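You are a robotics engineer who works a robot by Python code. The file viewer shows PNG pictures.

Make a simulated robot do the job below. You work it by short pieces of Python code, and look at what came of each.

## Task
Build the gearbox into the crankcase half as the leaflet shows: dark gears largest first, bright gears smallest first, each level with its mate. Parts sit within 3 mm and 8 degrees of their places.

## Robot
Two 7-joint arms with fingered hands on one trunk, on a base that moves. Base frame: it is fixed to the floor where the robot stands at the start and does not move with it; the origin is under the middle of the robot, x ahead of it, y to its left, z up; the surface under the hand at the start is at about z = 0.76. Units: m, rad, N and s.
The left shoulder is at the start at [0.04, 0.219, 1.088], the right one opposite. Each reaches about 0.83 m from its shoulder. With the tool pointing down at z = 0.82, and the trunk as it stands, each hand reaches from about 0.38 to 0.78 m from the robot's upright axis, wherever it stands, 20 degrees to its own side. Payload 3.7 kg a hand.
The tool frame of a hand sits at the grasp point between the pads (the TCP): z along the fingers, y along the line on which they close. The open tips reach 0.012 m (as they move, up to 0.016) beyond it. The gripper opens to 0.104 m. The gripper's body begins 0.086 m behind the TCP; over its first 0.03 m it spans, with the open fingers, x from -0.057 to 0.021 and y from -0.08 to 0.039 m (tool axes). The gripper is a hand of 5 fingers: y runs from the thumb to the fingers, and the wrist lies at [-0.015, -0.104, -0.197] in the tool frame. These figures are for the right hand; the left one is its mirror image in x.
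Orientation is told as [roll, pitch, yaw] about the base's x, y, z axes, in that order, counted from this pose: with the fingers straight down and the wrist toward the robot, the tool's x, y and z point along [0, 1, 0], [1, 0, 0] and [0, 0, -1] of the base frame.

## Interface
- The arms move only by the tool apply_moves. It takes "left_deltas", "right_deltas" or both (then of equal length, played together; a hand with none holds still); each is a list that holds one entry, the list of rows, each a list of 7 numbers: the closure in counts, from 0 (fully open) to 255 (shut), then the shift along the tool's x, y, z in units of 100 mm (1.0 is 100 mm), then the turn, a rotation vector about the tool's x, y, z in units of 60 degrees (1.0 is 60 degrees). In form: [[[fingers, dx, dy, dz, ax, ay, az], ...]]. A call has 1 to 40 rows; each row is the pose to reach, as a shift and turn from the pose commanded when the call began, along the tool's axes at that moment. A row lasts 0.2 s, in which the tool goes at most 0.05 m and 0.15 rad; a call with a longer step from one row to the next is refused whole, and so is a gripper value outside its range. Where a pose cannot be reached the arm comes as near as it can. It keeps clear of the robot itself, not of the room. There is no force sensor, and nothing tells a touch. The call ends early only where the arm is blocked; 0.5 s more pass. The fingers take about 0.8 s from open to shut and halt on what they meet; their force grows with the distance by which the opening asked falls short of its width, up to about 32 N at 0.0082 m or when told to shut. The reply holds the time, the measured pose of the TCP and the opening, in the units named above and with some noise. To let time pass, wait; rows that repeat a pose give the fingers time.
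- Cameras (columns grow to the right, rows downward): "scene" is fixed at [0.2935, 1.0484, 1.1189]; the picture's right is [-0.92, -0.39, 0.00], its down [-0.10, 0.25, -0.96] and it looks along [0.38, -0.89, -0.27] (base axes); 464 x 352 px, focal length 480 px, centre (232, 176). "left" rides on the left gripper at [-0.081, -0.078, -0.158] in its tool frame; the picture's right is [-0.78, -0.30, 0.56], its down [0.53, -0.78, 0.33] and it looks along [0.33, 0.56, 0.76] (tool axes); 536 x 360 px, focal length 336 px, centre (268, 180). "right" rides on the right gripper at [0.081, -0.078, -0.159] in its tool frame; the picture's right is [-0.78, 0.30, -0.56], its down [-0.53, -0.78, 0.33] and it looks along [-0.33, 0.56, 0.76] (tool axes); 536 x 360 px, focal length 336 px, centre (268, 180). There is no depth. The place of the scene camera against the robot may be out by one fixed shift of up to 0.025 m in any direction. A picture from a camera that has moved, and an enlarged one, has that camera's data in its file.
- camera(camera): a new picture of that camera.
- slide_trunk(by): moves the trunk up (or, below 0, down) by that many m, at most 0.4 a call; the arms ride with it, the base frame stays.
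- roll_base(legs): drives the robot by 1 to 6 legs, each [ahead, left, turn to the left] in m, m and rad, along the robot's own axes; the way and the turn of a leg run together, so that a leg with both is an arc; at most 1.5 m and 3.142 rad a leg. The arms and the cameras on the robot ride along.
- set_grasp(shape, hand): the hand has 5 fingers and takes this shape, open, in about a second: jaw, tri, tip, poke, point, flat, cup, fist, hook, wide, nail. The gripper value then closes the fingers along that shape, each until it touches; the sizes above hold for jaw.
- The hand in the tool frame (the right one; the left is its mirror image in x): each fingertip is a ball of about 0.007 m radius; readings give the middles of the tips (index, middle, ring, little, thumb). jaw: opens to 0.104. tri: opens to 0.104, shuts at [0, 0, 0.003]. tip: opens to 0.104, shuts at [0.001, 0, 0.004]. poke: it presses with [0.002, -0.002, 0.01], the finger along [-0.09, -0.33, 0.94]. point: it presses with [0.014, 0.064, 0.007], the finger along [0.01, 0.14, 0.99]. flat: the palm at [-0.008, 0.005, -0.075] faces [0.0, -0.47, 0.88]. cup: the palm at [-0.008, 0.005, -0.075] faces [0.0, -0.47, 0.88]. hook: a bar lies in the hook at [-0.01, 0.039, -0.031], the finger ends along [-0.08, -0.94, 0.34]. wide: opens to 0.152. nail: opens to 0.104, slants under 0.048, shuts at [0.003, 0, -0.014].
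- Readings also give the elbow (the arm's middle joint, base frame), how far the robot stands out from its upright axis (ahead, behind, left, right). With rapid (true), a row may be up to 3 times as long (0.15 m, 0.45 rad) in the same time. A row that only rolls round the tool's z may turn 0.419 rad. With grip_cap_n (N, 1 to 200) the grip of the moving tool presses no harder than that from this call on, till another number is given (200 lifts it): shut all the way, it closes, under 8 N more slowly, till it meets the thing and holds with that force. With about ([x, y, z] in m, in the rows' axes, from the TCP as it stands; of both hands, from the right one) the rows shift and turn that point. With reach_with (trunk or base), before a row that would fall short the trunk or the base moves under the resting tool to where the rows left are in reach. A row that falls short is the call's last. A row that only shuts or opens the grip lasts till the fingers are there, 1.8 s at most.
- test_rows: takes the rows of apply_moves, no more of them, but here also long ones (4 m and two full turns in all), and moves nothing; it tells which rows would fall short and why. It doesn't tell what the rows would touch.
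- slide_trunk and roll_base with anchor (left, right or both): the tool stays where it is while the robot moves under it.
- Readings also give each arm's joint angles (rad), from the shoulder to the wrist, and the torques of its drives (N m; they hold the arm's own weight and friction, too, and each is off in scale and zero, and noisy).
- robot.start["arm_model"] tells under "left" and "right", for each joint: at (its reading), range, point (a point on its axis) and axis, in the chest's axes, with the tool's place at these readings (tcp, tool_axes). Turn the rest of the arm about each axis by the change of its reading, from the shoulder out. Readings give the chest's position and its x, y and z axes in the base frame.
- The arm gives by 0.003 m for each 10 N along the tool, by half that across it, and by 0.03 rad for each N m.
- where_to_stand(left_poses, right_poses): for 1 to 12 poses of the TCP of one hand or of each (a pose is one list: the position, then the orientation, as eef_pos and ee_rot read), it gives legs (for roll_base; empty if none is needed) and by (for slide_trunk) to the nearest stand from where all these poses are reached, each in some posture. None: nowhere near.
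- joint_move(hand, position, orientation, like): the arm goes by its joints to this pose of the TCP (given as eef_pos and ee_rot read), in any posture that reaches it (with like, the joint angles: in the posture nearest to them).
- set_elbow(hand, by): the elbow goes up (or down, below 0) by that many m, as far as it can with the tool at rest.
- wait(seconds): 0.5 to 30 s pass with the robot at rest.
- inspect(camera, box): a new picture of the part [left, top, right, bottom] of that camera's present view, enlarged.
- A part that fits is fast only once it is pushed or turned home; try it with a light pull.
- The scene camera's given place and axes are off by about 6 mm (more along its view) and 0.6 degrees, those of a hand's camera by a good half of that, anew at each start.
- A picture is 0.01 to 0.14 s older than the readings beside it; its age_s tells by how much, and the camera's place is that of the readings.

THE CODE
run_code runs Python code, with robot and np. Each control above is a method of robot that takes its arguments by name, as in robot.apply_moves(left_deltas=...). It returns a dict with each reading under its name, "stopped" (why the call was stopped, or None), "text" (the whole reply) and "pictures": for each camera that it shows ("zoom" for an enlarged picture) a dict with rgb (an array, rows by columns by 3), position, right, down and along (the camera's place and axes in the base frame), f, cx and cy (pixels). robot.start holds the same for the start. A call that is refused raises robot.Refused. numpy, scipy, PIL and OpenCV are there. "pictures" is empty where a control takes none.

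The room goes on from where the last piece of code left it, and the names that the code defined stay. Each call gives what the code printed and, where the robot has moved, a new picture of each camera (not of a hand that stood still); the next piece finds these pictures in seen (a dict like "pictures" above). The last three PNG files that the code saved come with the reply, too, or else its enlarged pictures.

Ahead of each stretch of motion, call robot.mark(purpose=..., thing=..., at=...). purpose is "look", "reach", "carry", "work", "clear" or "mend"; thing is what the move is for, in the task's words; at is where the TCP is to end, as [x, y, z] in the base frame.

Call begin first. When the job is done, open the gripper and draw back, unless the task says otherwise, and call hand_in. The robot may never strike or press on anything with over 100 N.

Request:
begin()

```text
The code runs in /workdir/runs/start0.
time_s: 0.0
left_eef_pos: [0.4566, 0.376, 1.0372]
left_ee_rot: [-0.002, 0.002, 0.0]
left_finger_gap: 0.1038
left_shape: jaw
left_fingertips: [[-0.0062, 0.0576, 0.0035], [0.0116, 0.0591, 0.0043], [0.0281, 0.0608, 0.0003], [0.0434, 0.057, -0.0185], [0.0003, -0.0589, 0.002]]
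left_joint angles: [1.011, 1.079, -0.274, 1.918, 1.173, -1.838, 0.45]
left_joint torques: [10.63, 5.66, 5.07, 0.71, -0.35, 0.7, 0.04]
left_elbow: [0.1814, 0.4979, 1.0191]
right_eef_pos: [0.4236, -0.0487, 1.0824]
right_ee_rot: [-0.001, 0.002, 0.002]
right_finger_gap: 0.1036
right_shape: jaw
right_fingertips: [[0.0056, 0.0577, 0.0025], [-0.0111, 0.0587, 0.0044], [-0.0286, 0.0596, -0.0004], [-0.0435, 0.0569, -0.0189], [-0.0004, -0.0586, 0.0015]]
right_joint angles: [2.381, 0.482, -1.803, 1.97, 1.646, -1.372, 1.464]
right_joint torques: [10.21, -0.95, 6.02, -3.22, -0.54, 0.04, 0.07]
right_elbow: [0.2422, -0.3444, 1.2958]
trunk travel left (down, up): [-0.325, 0.146]
robot x, y, heading: [0.001, -0.0003, 0.002]
stands out: [0.532, 0.387, 0.574, 0.413]
chest position: [0.0004, 0.0011, 1.0873]
chest axes: [[1.0, 0.0, -0.0013], [0.0, 1.0, -0.0013], [0.0013, 0.0013, 1.0]]
at 0 s; pictures: scene, right, left
```

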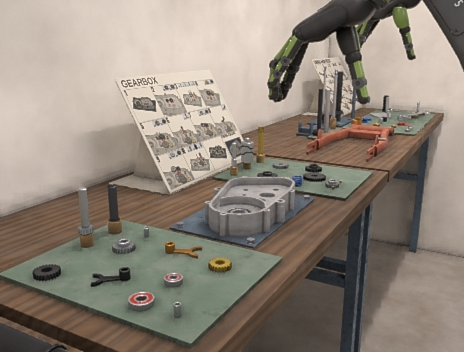

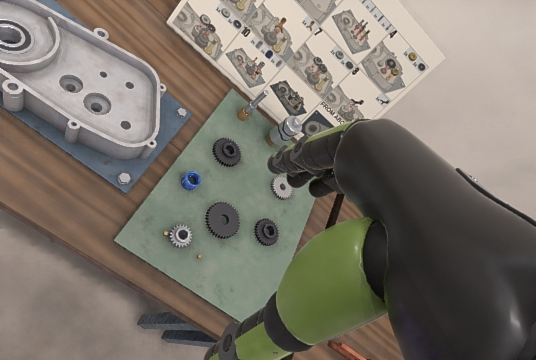

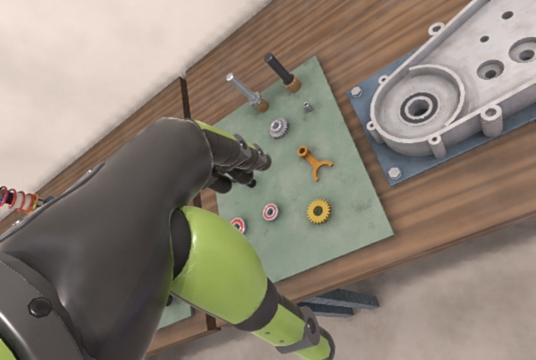

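```python
import numpy as np, cv2
from PIL import Image
print(robot.start.keys())
for k,v in robot.start['pictures'].items():
    print(k,{a:b for a,b in v.items() if a!='rgb'})
print(robot.start['arm_model'])
r=robot.inspect(camera='scene',box=[110,65,260,200])
print(r.keys())
print({a:b for a,b in r['pictures']['zoom'].items() if a!='rgb'}, r['pictures']['zoom']['rgb'].shape)
r=robot.inspect(camera='right',box=[160,0,450,150])
```

```text
dict_keys(['stopped', 'text', 'time_s', 'left_eef_pos', 'left_ee_rot', 'left_finger_gap', 'left_shape', 'left_fingertips', 'left_joint angles', 'left_joint torques', 'left_elbow', 'right_eef_pos', 'right_ee_rot', 'right_finger_gap', 'right_shape', 'right_fingertips', 'right_joint angles', 'right_joint torques', 'right_elbow', 'trunk travel left (down, up)', 'robot x, y, heading', 'stands out', 'chest position', 'chest axes', 'pictures', 'arm_model'])
scene {'position': array([0.2935, 1.0484, 1.1189]), 'right': array([-0.9199, -0.3921,  0.    ]), 'down': array([-0.1049,  0.2461, -0.9636]), 'along': array([ 0.3778, -0.8864, -0.2675]), 'f': 479.7, 'cx': 232.0, 'cy': 176.0, 'age_s': 0.087}
right {'position': array([0.346 , 0.0315, 1.2417]), 'right': array([ 0.297 , -0.7752,  0.5576]), 'down': array([-0.7762, -0.5361, -0.3318]), 'along': array([ 0.5561, -0.3342, -0.7609]), 'f': 336.0, 'cx': 268.0, 'cy': 180.0, 'age_s': 0.1}
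left {'position': array([0.3769, 0.2952, 1.1953]), 'right': array([-0.2967, -0.7768, -0.5554]), 'down': array([-0.7782,  0.5338, -0.331 ]), 'along': array([ 0.5535,  0.3341, -0.7629]), 'f': 336.0, 'cx': 268.0, 'cy': 180.0, 'age_s': 0.092}
{'left': {'at': [1.0102, 1.07896, -0.27402, 1.91864, 1.17269, -1.83731, 0.45117], 'range': [[-1.15192, 2.96706], [-0.40143, 2.56563], [-2.56563, 2.56563], [0.03491, 2.51327], [-2.86234, 2.86234], [-2.00713, 2.00713], [-3.00197, 3.00197]], 'point': [[0.0386, 0.1492, 0.0008], [0.0386, 0.2177, 0.0009], [0.0767, 0.3016, -0.0228], [0.1798, 0.4948, -0.0644], [0.2422, 0.471, 0.0043], [0.3485, 0.3871, 0.1502], [0.3817, 0.3872, 0.1064]], 'axis': [[0.0, -1.0, -0.0013], [0.5306, -0.0011, 0.8476], [-0.4002, -0.8818, 0.2494], [0.5757, -0.4537, -0.6802], [-0.5339, 0.4216, -0.733], [-0.3476, -0.8996, -0.2642], [-0.603, -0.0013, 0.7977]], 'slides': [False, False, False, False, False, False, False], 'tcp': [0.4533, 0.3724, -0.0469], 'tool_axes': [[-0.0002, 1.0, 0.0015], [1.0, 0.0002, 0.0015], [0.0015, 0.0015, -1.0]]}, 'right': {'at': [2.38028, 0.48258, -1.8024, 1.97048, 1.6455, -1.37218, 1.46398], 'range': [[-1.15192, 2.96706], [-0.40143, 2.56563], [-2.56563, 2.56563], [0.03491, 2.51327], [-2.86234, 2.86234], [-2.00713, 2.00713], [-3.00197, 3.00197]], 'point': [[0.0386, -0.1521, 0.0004], [0.0386, -0.2206, 0.0003], [0.0967, -0.2648, 0.0614], [0.2417, -0.3508, 0.2072], [0.2757, -0.2613, 0.2117], [0.316, -0.0672, 0.1932], [0.3491, -0.0671, 0.1494]], 'axis': [[0.0, -1.0, -0.0013], [0.7248, 0.0009, -0.689], [0.6103, -0.4649, 0.6414], [-0.6321, 0.2023, 0.748], [0.2024, 0.9749, -0.0926], [0.7931, -0.1077, 0.5994], [0.6031, 0.0014, -0.7977]], 'slides': [False, False, False, False, False, False, False], 'tcp': [0.4207, -0.0519, -0.0038], 'tool_axes': [[0.0, 1.0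, 0.0017], [1.0, 0.0, 0.0016], [0.0016, 0.0017, -1.0]]}}
dict_keys(['stopped', 'text', '2.61 times; it has an f, cx and cy of its own', 'pictures'])
{'position': array([0.2935, 1.0484, 1.1189]), 'right': array([-0.9199, -0.3921,  0.    ]), 'down': array([-0.1049,  0.2461, -0.9636]), 'along': array([ 0.3778, -0.8864, -0.2675]), 'f': 1250.9, 'cx': 354.5, 'cy': 289.4, 'age_s': 0.087} (352, 464, 3)
at 0 s; pictures: 002_zoom.png, 003_zoom.png
```

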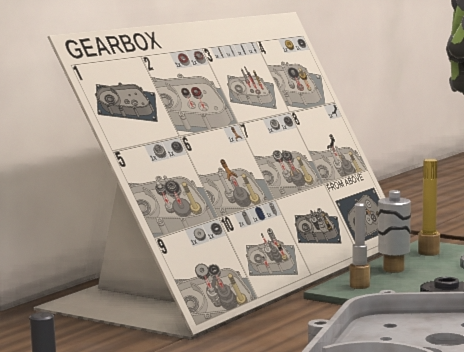

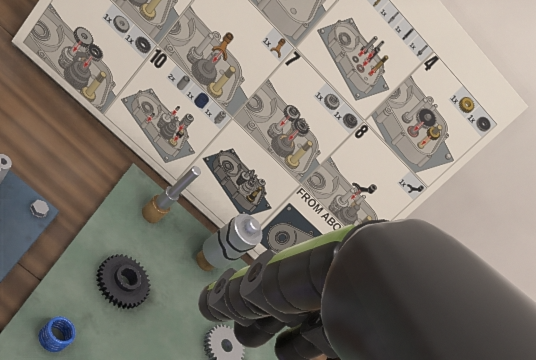

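```python
import os
def zoom(cam,box):
    r=robot.inspect(camera=cam,box=[int(b) for b in box]); return r['pictures']['zoom']
def save(img,name):
    Image.fromarray(np.asarray(img).astype(np.uint8)).save(name)
S0=robot.start['pictures']
zs=[zoom('scene',b) for b in ([120,75,190,128],[165,70,235,123],[140,110,210,163],[180,105,250,158],[150,145,220,198],[190,125,260,178])]
for z in zs: print(z['rgb'].shape,z['f'])
save(np.vstack([np.hstack([zs[0]['rgb'],zs[1]['rgb']]),np.hstack([zs[2]['rgb'],zs[3]['rgb']]),np.hstack([zs[4]['rgb'],zs[5]['rgb']])]),'a.png')
```

```text
(352, 464, 3) 3180.0
(352, 464, 3) 3180.0
(352, 464, 3) 3180.0
(352, 464, 3) 3180.0
(352, 464, 3) 3180.0
(352, 464, 3) 3180.0
at 0 s; pictures: a.png
```

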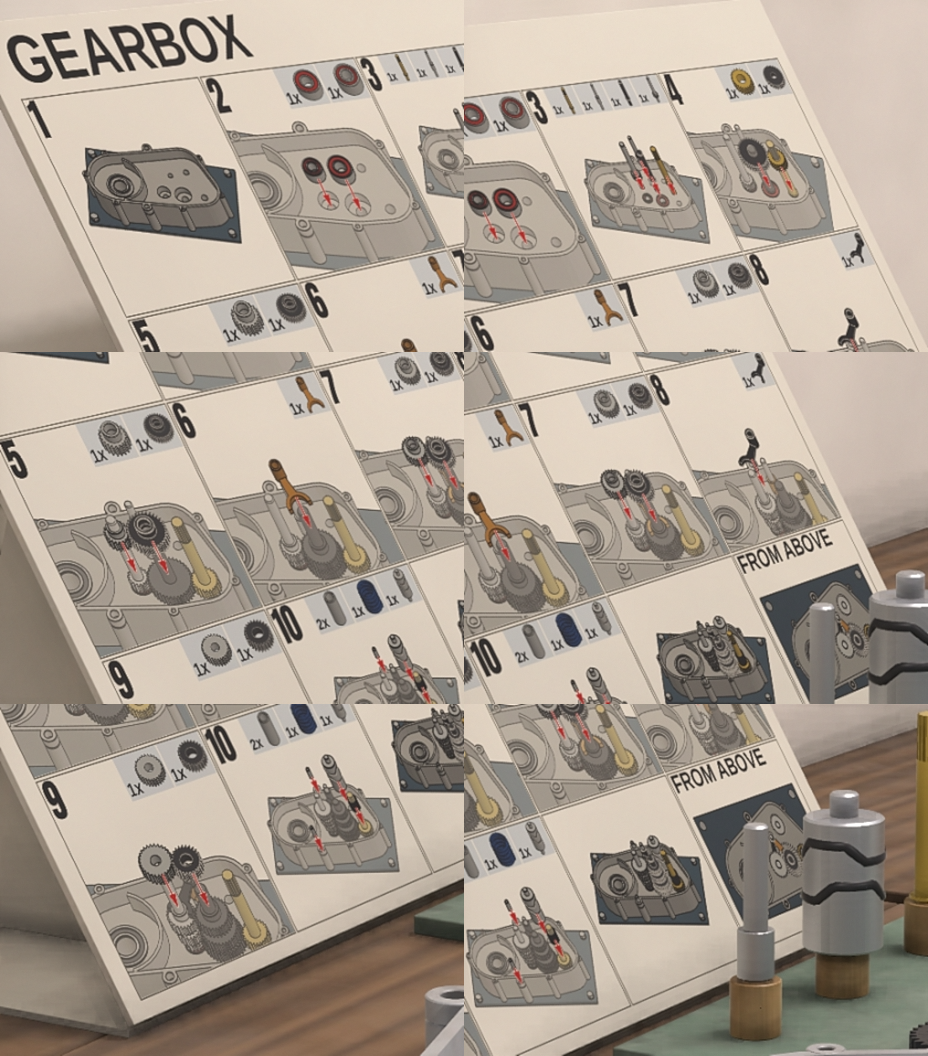

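```python
def grid(ims,n):
    h=max(i.shape[0] for i in ims); w=max(i.shape[1] for i in ims)
    ims=[np.pad(i,((0,h-i.shape[0]),(0,w-i.shape[1]),(0,0))) for i in ims]
    while len(ims)%n: ims.append(np.zeros_like(ims[0]))
    return np.vstack([np.hstack(ims[i:i+n]) for i in range(0,len(ims),n)])
def zc(cam,cx,cy,k=6):
    W,H=(464,352) if cam=='scene' else (536,360)
    w,h=W/k,H/k
    l=int(round(min(max(cx-w/2,0),W-w))); t=int(round(min(max(cy-h/2,0),H-h)))
    return zoom(cam,[l,t,l+int(w),t+int(h)])
def rot(im,a):
    return np.array(Image.fromarray(im).rotate(a,resample=Image.BICUBIC,expand=True,fillcolor=(255,255,255)))
zs=[zc('right',*c) for c in ([205,30],[250,62],[290,95],[280,28],[315,70],[355,30],[395,65],[350,105])]
print([z['f'] for z in zs])
save(grid([z['rgb'] for z in zs[:4]],2),'a.png')
save(grid([z['rgb'] for z in zs[4:]],2),'b.png')
```

```text
[2016.0, 2016.0, 2016.0, 2016.0, 2016.0, 2016.0, 2016.0, 2016.0]
at 0 s; pictures: a.png, b.png
```

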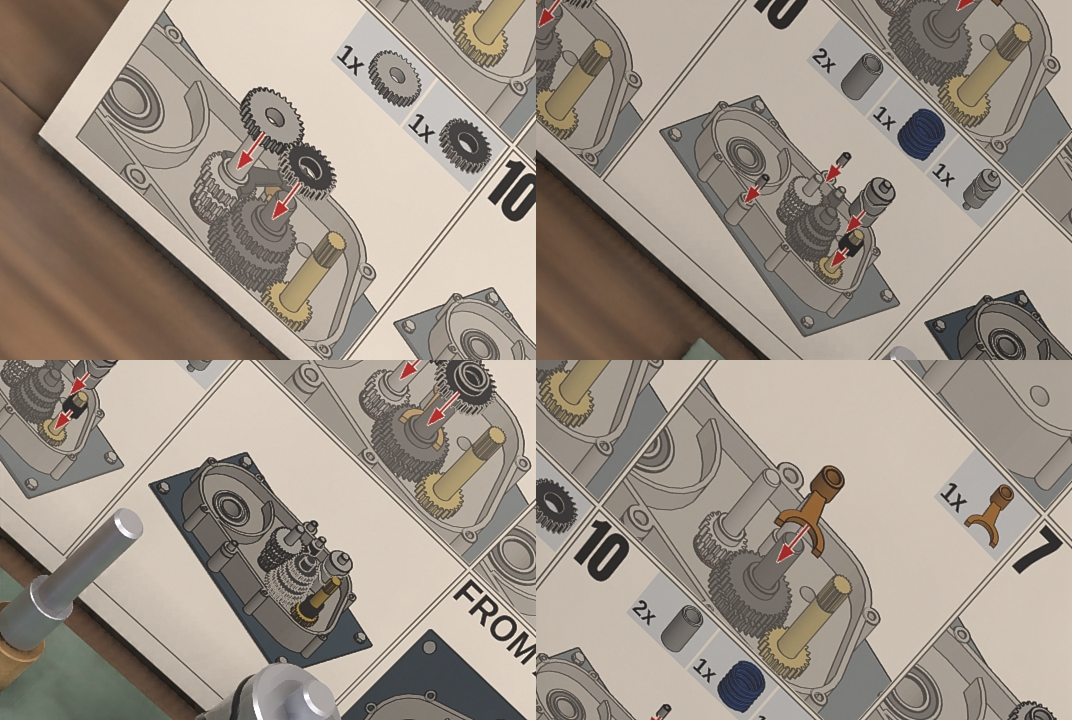

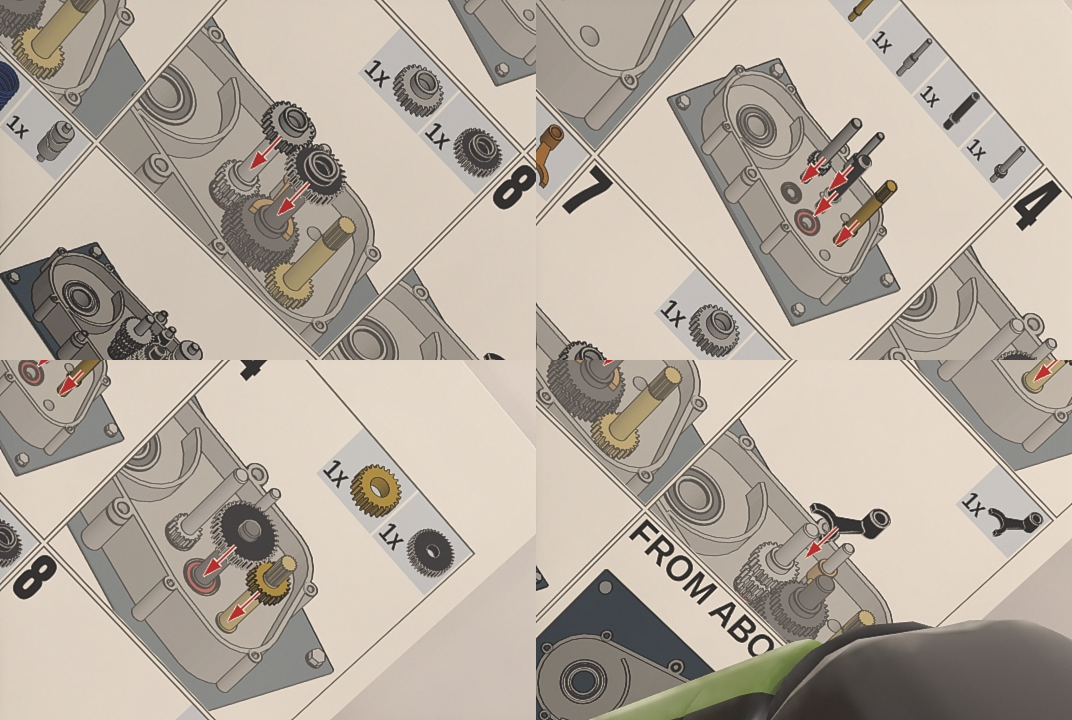

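```python
zs=[zc('right',*c,k=4) for c in ([230,130],[280,165],[195,210],[245,225],[90,95],[40,40])]
save(grid([z['rgb'] for z in zs],2),'a.png')
zs=[zc('left',*c,k=4) for c in ([265,85],[300,145],[285,210],[420,105],[480,60],[470,120])]
save(grid([z['rgb'] for z in zs],2),'b.png')
zs=[zc('scene',*c,k=4) for c in ([100,225],[165,260],[80,275],[160,300],[250,210],[270,160])]
save(grid([z['rgb'] for z in zs],2),'c.png')
```

```text
at 0 s; pictures: a.png, b.png, c.png
```

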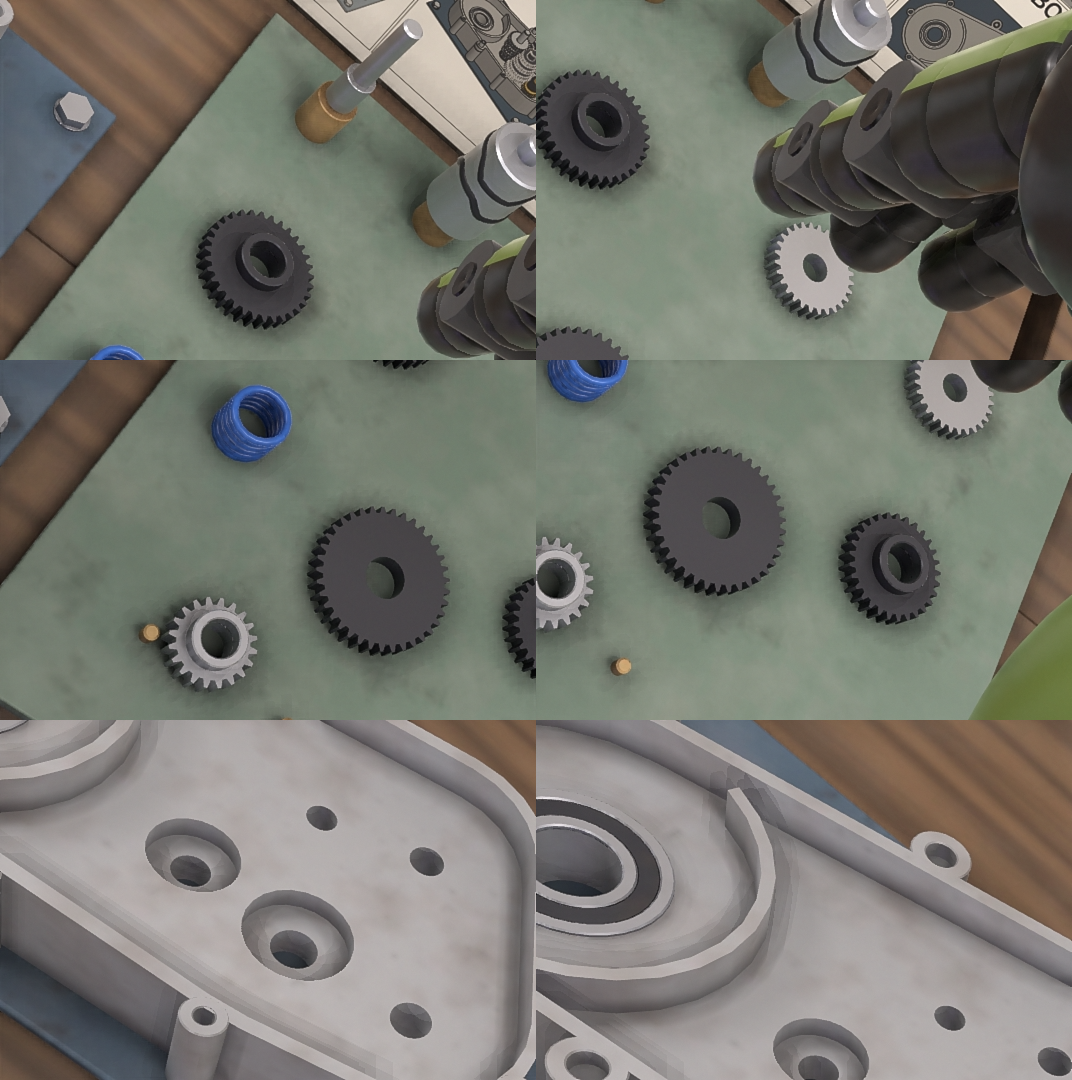

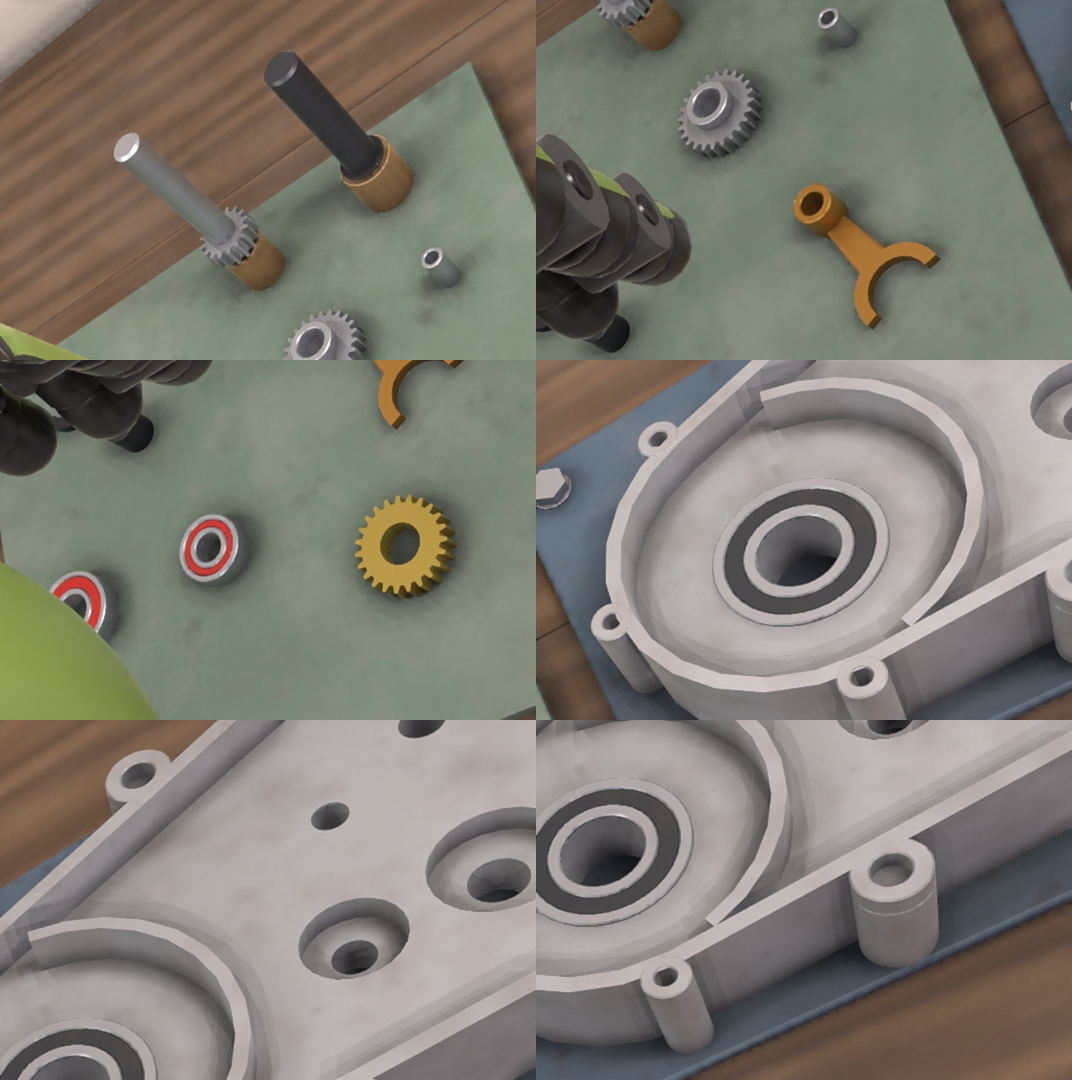

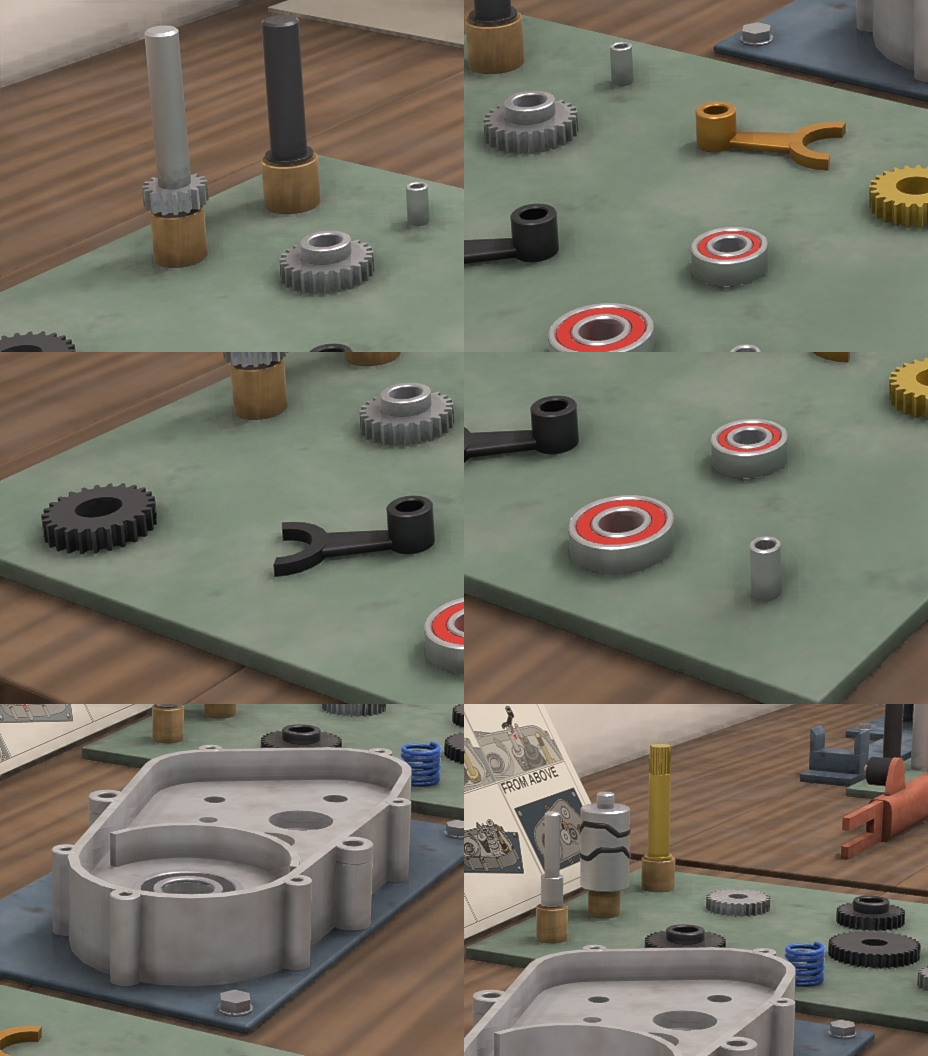

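```python
import time
from scipy.spatial.transform import Rotation as Rot
from scipy.optimize import least_squares
np.set_printoptions(precision=4,suppress=True,linewidth=160)
def camR(p):
    R=np.array([p['right'],p['down'],p['along']],float).T
    u,s,vt=np.linalg.svd(R); return u@vt
def proj(p,X):
    X=np.asarray(X,float); q=(X-p['position'])@camR(p)
    return np.stack([p['cx']+p['f']*q[...,0]/q[...,2],p['cy']+p['f']*q[...,1]/q[...,2]],-1)
def ray(p,uv):
    uv=np.asarray(uv,float)
    d=np.stack([(uv[...,0]-p['cx'])/p['f'],(uv[...,1]-p['cy'])/p['f'],np.ones(uv.shape[:-1])],-1)@camR(p).T
    return d/np.linalg.norm(d,axis=-1,keepdims=True)
def onz(p,uv,z):
    d=ray(p,uv); t=(z-p['position'][2])/d[...,2]
    return p['position']+d*t[...,None] if d.ndim>1 else p['position']+d*t
def tri(obs):
    A=np.zeros((3,3));b=np.zeros(3)
    for p,uv in obs:
        d=ray(p,uv);M=np.eye(3)-np.outer(d,d);A+=M;b+=M@p['position']
    X=np.linalg.solve(A,b)
    return X,[np.linalg.norm(np.cross(X-p['position'],ray(p,uv))) for p,uv in obs]
def mosaic(cam,k=4):
    W,H=(464,352) if cam=='scene' else (536,360)
    base=robot.camera(camera=cam)['pictures'][cam]
    out=np.zeros((H*k,W*k,3),np.uint8)
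    P=dict(base); P['f']=base['f']*k;P['cx']=base['cx']*k;P['cy']=base['cy']*k
    info=[]
    for i in range(k):
        for j in range(k):
            z=zoom(cam,[j*W//k,i*H//k,(j+1)*W//k,(i+1)*H//k])
            info.append((z['f'],z['cx'],z['cy']))
            s=P['f']/z['f']
            # pixel centres at +0.5
            M=np.array([[s,0,P['cx']-s*z['cx']+0.5*s-0.5],[0,s,P['cy']-s*z['cy']+0.5*s-0.5]])
            w=cv2.warpAffine(z['rgb'],M,(W*k,H*k),flags=cv2.INTER_LINEAR,borderMode=cv2.BORDER_REPLICATE)
            out[i*H:(i+1)*H,j*W:(j+1)*W]=w[i*H:(i+1)*H,j*W:(j+1)*W]
    P['rgb']=out;P['info']=info
    return P
t=time.time()
M0={c:mosaic(c) for c in ['scene','left','right']}
print(time.time()-t, M0['left']['info'][:6], M0['scene']['info'][:6])
for c in M0: print(M0[c]['position'],M0[c]['along'])
for c in M0: save(M0[c]['rgb'],c+'_m0.png')
```

```text
30.87036657333374 [(1344.0, 1072.0, 720.0), (1344.0, 536.0, 720.0), (1344.0, 0.0, 720.0), (1344.0, -536.0, 720.0), (1344.0, 1072.0, 360.0), (1344.0, 536.0, 360.0)] [(1918.9, 928.0, 704.0), (1918.9, 464.0, 704.0), (1918.9, 0.0, 704.0), (1918.9, -464.0, 704.0), (1918.9, 928.0, 352.0), (1918.9, 464.0, 352.0)]
[0.2935 1.0484 1.1189] [ 0.3778 -0.8864 -0.2675]
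[0.3769 0.2952 1.1953] [ 0.5535  0.3341 -0.7629]
[0.346  0.0315 1.2417] [ 0.5561 -0.3342 -0.7609]
at 0 s; pictures: scene_m0.png
```

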